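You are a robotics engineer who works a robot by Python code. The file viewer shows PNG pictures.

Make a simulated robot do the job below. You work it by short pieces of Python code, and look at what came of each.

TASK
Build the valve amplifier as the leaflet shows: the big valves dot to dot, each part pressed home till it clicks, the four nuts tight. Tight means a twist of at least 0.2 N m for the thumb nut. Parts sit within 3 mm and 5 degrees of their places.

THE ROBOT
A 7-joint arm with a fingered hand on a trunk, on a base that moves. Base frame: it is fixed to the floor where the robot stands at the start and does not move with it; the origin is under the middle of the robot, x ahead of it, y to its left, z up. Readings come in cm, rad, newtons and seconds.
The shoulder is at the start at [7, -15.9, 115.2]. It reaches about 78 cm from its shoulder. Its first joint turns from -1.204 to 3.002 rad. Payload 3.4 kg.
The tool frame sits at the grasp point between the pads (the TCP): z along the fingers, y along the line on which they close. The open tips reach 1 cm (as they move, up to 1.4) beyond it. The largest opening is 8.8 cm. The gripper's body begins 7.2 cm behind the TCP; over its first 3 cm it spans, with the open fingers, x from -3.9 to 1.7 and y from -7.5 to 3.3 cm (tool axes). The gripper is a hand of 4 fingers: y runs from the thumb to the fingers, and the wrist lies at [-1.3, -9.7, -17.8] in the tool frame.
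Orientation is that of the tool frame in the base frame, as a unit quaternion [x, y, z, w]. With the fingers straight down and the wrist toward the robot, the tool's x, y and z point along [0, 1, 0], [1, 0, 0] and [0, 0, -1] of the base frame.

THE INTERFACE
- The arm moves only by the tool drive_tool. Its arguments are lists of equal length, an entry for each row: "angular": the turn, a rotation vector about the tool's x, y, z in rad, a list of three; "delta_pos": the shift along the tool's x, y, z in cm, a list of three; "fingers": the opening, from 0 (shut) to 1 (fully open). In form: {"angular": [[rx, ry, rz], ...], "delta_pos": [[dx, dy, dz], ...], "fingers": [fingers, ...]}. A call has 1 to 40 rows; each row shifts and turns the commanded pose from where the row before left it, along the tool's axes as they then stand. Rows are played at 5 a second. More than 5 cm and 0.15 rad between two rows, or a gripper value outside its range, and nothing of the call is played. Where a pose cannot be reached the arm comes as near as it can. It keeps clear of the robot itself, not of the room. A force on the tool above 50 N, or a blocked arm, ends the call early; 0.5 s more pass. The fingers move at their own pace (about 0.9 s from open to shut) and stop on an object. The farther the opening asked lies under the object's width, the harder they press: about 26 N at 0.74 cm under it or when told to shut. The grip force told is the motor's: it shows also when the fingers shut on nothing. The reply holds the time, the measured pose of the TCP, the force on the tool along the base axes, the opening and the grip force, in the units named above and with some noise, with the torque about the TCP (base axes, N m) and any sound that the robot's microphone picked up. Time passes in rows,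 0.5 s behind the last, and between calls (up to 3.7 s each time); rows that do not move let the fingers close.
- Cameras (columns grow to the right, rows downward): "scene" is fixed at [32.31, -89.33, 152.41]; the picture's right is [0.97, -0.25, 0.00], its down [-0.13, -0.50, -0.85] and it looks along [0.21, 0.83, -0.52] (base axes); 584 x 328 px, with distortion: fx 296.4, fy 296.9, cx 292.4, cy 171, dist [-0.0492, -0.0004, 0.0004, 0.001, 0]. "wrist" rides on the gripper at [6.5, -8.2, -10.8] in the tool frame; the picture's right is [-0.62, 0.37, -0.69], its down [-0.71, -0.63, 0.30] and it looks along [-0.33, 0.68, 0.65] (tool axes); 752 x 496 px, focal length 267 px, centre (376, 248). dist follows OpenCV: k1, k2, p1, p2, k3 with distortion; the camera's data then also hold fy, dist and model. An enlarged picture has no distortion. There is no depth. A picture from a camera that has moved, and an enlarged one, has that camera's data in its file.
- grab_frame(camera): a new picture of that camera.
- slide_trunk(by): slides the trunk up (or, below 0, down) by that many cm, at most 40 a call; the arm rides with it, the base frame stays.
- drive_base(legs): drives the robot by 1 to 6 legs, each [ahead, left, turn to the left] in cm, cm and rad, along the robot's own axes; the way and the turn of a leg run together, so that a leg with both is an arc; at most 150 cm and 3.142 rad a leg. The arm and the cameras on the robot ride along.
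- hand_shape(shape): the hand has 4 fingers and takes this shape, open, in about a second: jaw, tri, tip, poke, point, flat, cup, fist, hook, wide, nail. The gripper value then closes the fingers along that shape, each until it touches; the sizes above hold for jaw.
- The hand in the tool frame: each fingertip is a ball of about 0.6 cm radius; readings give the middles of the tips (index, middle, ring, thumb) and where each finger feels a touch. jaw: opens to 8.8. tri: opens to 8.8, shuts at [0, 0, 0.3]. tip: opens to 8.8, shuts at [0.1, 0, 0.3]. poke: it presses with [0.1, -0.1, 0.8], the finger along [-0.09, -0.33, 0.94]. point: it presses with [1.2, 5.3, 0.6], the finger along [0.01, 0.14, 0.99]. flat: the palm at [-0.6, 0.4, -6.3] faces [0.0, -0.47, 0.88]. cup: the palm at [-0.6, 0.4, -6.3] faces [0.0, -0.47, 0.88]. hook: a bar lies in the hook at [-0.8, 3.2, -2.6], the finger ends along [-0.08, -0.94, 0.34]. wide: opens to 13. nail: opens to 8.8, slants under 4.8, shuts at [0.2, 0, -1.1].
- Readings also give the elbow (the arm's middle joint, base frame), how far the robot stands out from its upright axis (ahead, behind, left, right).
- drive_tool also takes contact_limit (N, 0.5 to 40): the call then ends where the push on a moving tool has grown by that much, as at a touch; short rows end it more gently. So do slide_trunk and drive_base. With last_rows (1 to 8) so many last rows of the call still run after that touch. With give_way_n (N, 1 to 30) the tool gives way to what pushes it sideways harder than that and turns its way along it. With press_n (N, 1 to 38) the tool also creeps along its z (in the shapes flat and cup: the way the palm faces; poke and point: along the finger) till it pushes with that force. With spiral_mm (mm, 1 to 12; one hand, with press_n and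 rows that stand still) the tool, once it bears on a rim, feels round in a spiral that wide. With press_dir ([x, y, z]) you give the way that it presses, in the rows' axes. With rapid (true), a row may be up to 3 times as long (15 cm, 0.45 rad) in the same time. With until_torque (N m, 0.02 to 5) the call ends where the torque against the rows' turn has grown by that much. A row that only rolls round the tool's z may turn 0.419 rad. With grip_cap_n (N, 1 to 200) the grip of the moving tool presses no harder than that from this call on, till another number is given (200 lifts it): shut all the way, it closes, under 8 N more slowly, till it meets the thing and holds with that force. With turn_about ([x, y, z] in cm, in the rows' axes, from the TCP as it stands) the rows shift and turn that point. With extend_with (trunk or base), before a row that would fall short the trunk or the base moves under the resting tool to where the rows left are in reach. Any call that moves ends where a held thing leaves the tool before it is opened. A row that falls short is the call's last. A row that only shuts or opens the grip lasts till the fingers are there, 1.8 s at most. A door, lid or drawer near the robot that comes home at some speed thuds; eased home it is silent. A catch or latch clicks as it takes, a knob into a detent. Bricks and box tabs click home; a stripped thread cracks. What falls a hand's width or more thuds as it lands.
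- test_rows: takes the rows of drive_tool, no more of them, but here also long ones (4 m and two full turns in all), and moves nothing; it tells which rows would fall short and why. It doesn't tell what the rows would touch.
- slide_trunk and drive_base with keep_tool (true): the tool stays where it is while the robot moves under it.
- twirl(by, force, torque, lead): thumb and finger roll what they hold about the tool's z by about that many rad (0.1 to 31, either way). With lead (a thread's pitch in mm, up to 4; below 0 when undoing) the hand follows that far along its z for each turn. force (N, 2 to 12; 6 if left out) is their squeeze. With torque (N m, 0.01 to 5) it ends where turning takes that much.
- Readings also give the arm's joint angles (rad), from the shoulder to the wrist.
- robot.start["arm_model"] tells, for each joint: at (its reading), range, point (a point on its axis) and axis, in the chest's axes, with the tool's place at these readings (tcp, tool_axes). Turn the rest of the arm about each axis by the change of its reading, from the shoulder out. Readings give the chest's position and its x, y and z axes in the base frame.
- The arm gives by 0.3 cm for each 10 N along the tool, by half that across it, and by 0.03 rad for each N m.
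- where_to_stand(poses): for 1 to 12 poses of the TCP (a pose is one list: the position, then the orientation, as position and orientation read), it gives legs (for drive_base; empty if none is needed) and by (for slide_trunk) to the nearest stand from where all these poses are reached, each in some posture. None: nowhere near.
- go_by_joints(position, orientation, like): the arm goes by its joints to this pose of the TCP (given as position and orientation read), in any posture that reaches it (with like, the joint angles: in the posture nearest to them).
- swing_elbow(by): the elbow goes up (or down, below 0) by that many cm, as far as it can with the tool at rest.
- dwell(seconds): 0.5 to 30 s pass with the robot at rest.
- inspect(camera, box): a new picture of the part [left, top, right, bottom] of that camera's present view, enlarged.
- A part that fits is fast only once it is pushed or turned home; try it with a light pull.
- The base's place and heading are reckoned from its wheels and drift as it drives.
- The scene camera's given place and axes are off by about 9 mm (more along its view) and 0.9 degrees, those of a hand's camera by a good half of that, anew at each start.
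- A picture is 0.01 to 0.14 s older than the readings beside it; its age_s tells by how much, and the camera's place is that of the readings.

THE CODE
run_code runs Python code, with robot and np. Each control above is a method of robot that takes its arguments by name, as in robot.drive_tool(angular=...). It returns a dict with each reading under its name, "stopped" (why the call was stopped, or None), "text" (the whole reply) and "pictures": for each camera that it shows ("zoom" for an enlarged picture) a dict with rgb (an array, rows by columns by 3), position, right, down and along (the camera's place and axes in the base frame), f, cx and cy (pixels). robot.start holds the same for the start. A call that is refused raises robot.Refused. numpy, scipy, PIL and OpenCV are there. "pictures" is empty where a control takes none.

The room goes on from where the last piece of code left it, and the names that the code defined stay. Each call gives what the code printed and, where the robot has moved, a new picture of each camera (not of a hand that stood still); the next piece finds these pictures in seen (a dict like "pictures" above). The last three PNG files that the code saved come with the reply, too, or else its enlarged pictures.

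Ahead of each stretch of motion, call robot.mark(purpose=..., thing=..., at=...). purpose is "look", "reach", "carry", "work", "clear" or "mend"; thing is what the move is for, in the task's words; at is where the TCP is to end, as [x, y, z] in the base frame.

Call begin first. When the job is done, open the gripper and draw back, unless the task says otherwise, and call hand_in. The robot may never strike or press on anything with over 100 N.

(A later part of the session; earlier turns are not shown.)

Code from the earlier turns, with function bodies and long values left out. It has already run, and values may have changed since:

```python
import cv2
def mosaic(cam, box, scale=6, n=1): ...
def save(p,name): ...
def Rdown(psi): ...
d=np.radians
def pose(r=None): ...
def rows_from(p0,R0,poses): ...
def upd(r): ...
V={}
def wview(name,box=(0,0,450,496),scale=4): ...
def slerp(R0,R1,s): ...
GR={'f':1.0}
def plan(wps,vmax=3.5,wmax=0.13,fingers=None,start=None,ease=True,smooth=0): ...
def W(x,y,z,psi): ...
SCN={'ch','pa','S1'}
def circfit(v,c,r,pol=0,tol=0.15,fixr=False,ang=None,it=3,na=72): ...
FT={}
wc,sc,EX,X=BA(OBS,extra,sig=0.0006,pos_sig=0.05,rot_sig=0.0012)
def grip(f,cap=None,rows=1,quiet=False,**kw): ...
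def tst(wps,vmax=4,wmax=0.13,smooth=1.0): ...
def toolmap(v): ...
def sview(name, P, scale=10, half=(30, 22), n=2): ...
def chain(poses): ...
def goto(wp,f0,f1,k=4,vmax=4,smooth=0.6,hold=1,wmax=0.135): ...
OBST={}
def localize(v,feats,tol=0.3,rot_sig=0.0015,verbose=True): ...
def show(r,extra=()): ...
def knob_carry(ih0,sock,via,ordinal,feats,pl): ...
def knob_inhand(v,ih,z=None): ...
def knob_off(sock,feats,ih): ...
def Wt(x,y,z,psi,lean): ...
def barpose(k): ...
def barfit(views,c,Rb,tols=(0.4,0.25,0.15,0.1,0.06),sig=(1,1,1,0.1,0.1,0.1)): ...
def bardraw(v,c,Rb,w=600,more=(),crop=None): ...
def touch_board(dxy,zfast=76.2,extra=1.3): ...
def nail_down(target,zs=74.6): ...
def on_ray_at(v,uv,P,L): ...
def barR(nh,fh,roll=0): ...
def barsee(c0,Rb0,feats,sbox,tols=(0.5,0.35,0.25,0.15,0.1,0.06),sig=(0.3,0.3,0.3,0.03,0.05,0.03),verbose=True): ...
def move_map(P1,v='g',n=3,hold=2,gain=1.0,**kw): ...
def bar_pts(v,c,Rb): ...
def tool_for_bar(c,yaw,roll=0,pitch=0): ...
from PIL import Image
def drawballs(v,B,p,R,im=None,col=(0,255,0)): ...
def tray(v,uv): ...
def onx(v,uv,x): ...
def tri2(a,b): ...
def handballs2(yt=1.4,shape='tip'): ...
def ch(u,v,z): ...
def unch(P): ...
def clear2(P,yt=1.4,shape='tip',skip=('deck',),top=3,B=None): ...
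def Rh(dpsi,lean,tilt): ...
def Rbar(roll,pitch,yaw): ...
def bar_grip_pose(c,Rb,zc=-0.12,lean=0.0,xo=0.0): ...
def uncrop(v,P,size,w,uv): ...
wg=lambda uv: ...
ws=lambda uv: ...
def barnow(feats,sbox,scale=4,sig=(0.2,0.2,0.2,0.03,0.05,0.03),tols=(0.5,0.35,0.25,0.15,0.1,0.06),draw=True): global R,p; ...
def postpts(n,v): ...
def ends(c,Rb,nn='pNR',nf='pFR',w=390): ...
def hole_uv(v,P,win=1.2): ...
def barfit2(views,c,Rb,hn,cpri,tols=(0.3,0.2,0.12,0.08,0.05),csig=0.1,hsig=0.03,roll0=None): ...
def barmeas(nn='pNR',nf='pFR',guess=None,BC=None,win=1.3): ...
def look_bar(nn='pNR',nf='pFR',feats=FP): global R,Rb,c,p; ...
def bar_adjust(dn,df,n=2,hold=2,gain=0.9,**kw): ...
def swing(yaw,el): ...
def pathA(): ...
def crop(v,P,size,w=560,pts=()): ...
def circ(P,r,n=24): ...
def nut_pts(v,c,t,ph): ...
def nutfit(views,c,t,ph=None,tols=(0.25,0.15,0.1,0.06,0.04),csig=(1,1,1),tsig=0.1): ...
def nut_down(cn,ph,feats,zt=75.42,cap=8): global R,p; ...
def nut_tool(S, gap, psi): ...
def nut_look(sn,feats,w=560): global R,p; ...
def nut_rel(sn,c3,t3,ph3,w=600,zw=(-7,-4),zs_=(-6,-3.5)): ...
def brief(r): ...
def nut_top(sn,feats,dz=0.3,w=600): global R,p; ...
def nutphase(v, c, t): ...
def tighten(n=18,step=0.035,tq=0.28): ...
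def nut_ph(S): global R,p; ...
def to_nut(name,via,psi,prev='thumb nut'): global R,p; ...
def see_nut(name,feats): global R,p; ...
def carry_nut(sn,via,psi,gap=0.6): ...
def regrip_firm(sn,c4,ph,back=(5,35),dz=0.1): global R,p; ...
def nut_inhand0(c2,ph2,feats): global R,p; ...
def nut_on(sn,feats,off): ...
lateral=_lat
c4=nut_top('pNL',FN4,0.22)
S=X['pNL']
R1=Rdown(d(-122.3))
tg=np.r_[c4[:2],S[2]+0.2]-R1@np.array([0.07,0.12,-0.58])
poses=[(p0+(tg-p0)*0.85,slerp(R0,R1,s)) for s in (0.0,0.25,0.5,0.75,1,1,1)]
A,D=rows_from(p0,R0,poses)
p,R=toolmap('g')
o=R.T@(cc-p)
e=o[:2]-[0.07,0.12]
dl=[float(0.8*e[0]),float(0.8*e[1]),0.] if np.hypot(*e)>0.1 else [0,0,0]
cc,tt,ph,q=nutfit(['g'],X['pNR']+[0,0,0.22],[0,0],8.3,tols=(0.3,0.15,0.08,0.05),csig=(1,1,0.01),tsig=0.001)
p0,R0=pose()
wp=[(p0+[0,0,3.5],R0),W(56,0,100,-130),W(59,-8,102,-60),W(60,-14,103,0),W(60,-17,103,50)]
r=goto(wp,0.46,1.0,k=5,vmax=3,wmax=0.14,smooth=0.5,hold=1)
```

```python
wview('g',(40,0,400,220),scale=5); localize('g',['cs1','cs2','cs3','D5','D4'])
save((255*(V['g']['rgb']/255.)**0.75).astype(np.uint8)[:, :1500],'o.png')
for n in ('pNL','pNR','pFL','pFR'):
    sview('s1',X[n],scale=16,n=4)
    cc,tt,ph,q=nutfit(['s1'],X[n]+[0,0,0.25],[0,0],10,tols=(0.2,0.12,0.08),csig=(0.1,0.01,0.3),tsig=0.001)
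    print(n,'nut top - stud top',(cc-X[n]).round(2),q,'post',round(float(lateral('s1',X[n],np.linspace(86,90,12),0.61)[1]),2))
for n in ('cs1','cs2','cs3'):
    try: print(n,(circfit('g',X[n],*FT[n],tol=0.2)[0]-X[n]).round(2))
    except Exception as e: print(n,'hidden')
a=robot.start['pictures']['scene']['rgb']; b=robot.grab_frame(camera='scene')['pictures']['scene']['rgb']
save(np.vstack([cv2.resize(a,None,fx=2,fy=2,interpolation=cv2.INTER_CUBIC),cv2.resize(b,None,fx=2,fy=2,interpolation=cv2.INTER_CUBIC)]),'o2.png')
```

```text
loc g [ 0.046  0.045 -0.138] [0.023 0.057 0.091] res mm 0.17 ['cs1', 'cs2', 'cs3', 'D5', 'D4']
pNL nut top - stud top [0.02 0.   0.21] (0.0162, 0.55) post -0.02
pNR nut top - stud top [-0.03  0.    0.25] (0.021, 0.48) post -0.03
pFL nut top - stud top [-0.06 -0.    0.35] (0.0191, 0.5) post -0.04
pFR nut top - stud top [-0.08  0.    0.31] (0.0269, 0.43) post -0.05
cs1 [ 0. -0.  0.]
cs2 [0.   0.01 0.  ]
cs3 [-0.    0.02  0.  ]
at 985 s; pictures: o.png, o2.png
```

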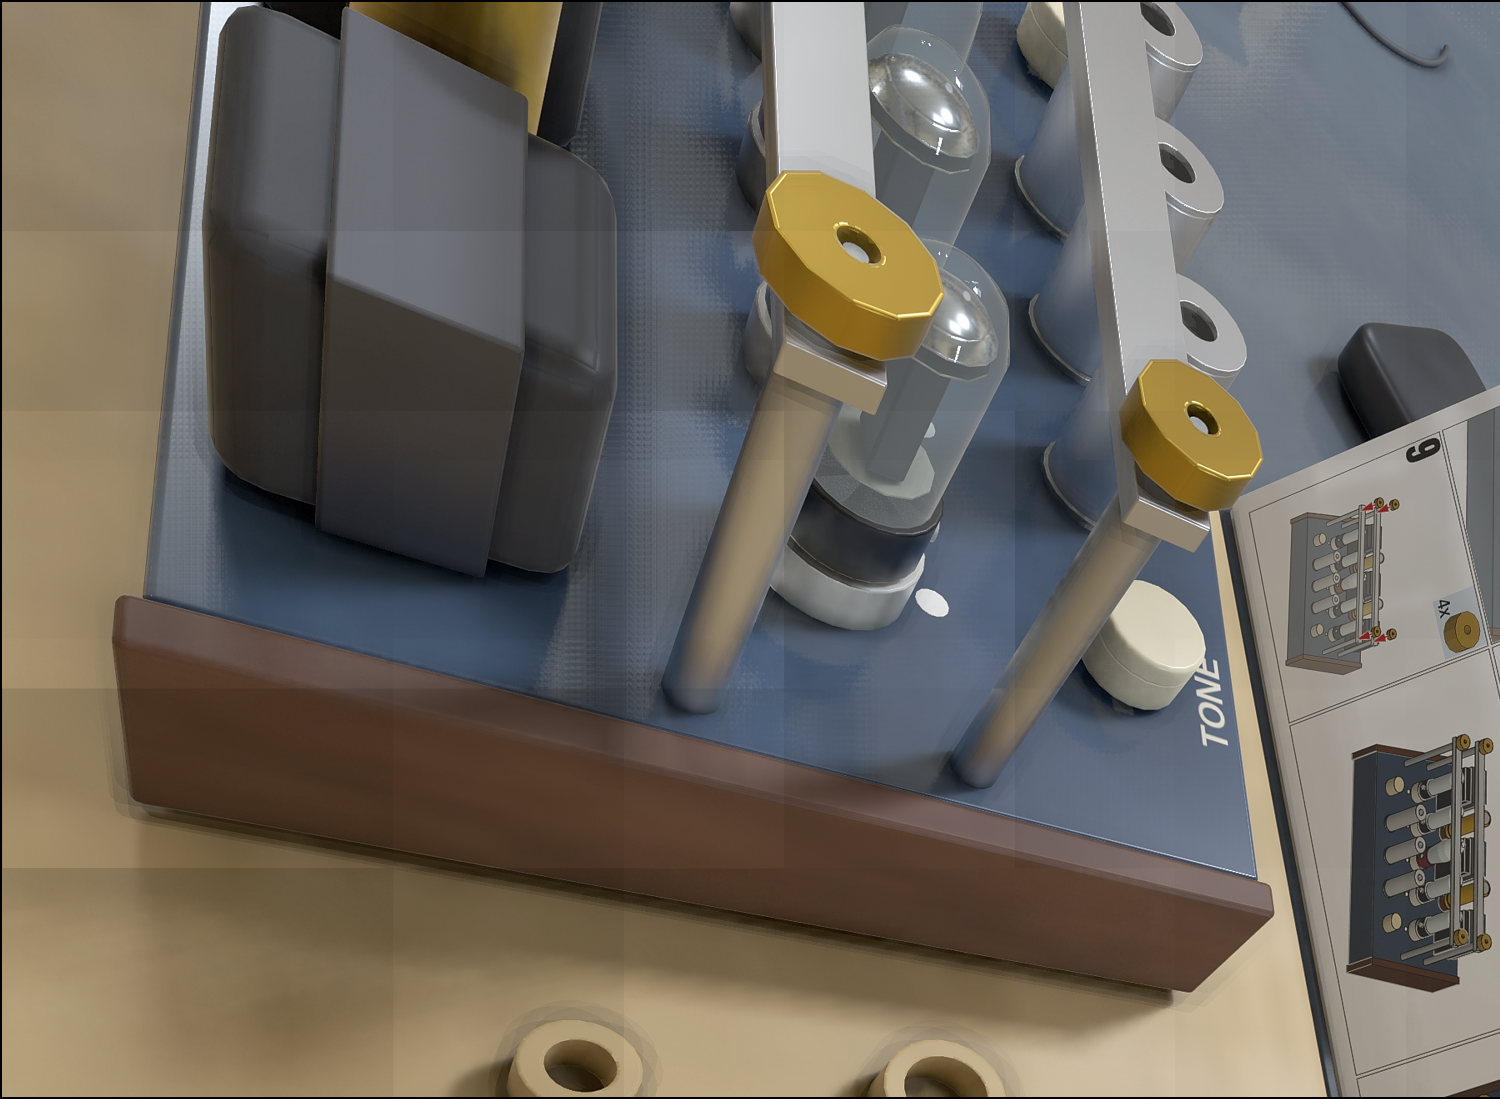

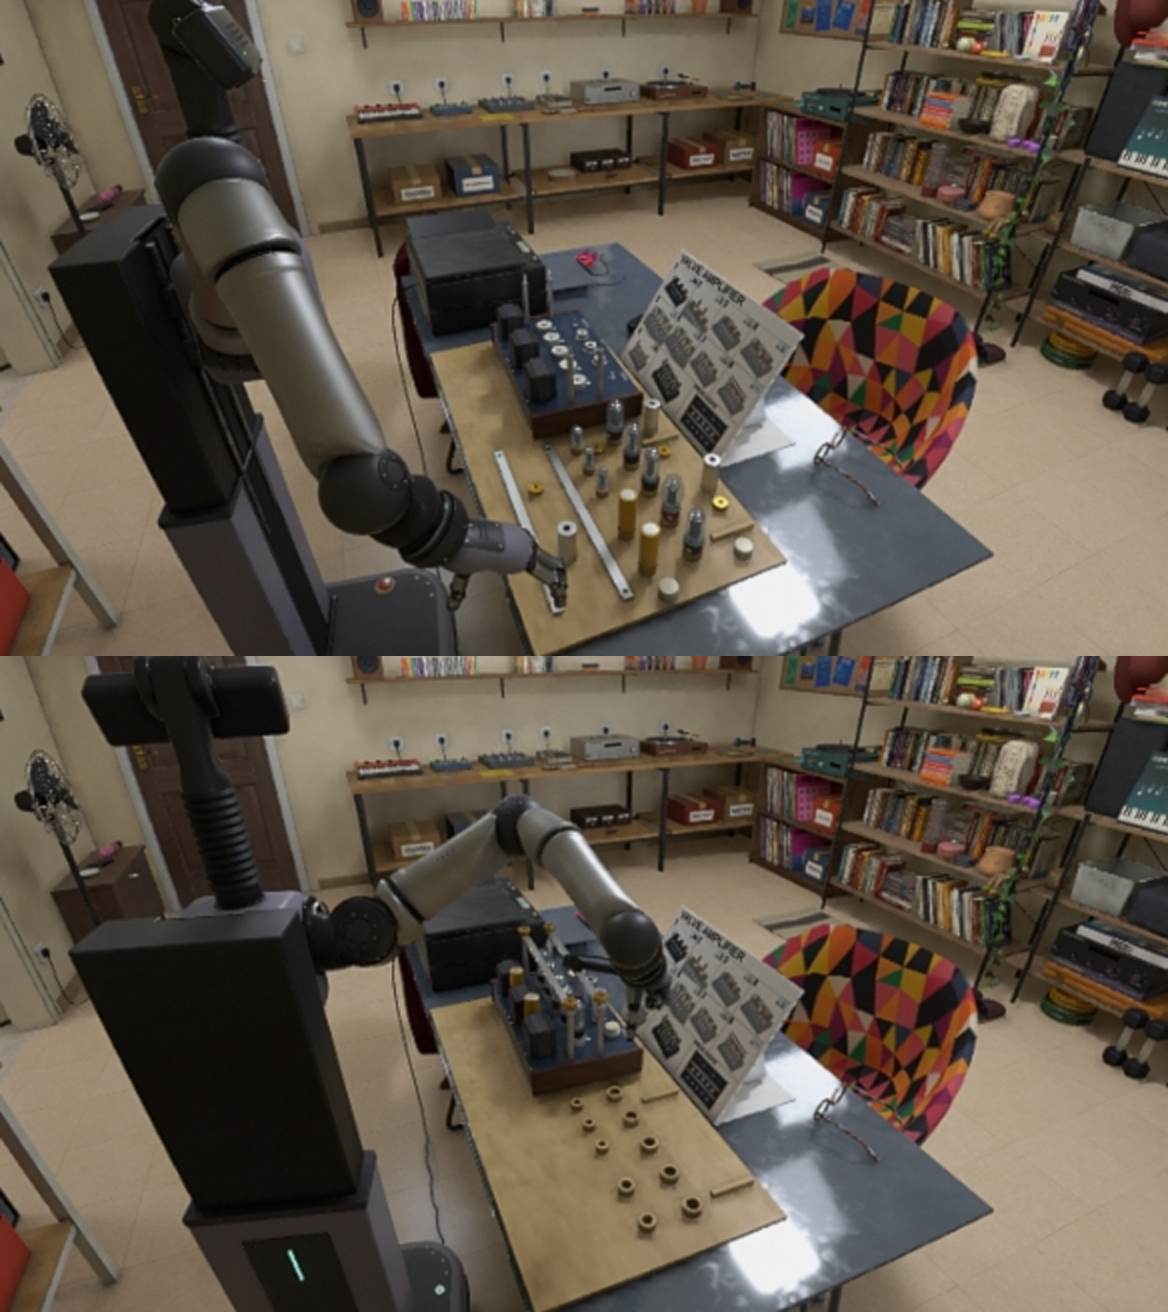

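Request:
hand_in()

```text
Handed in.
```

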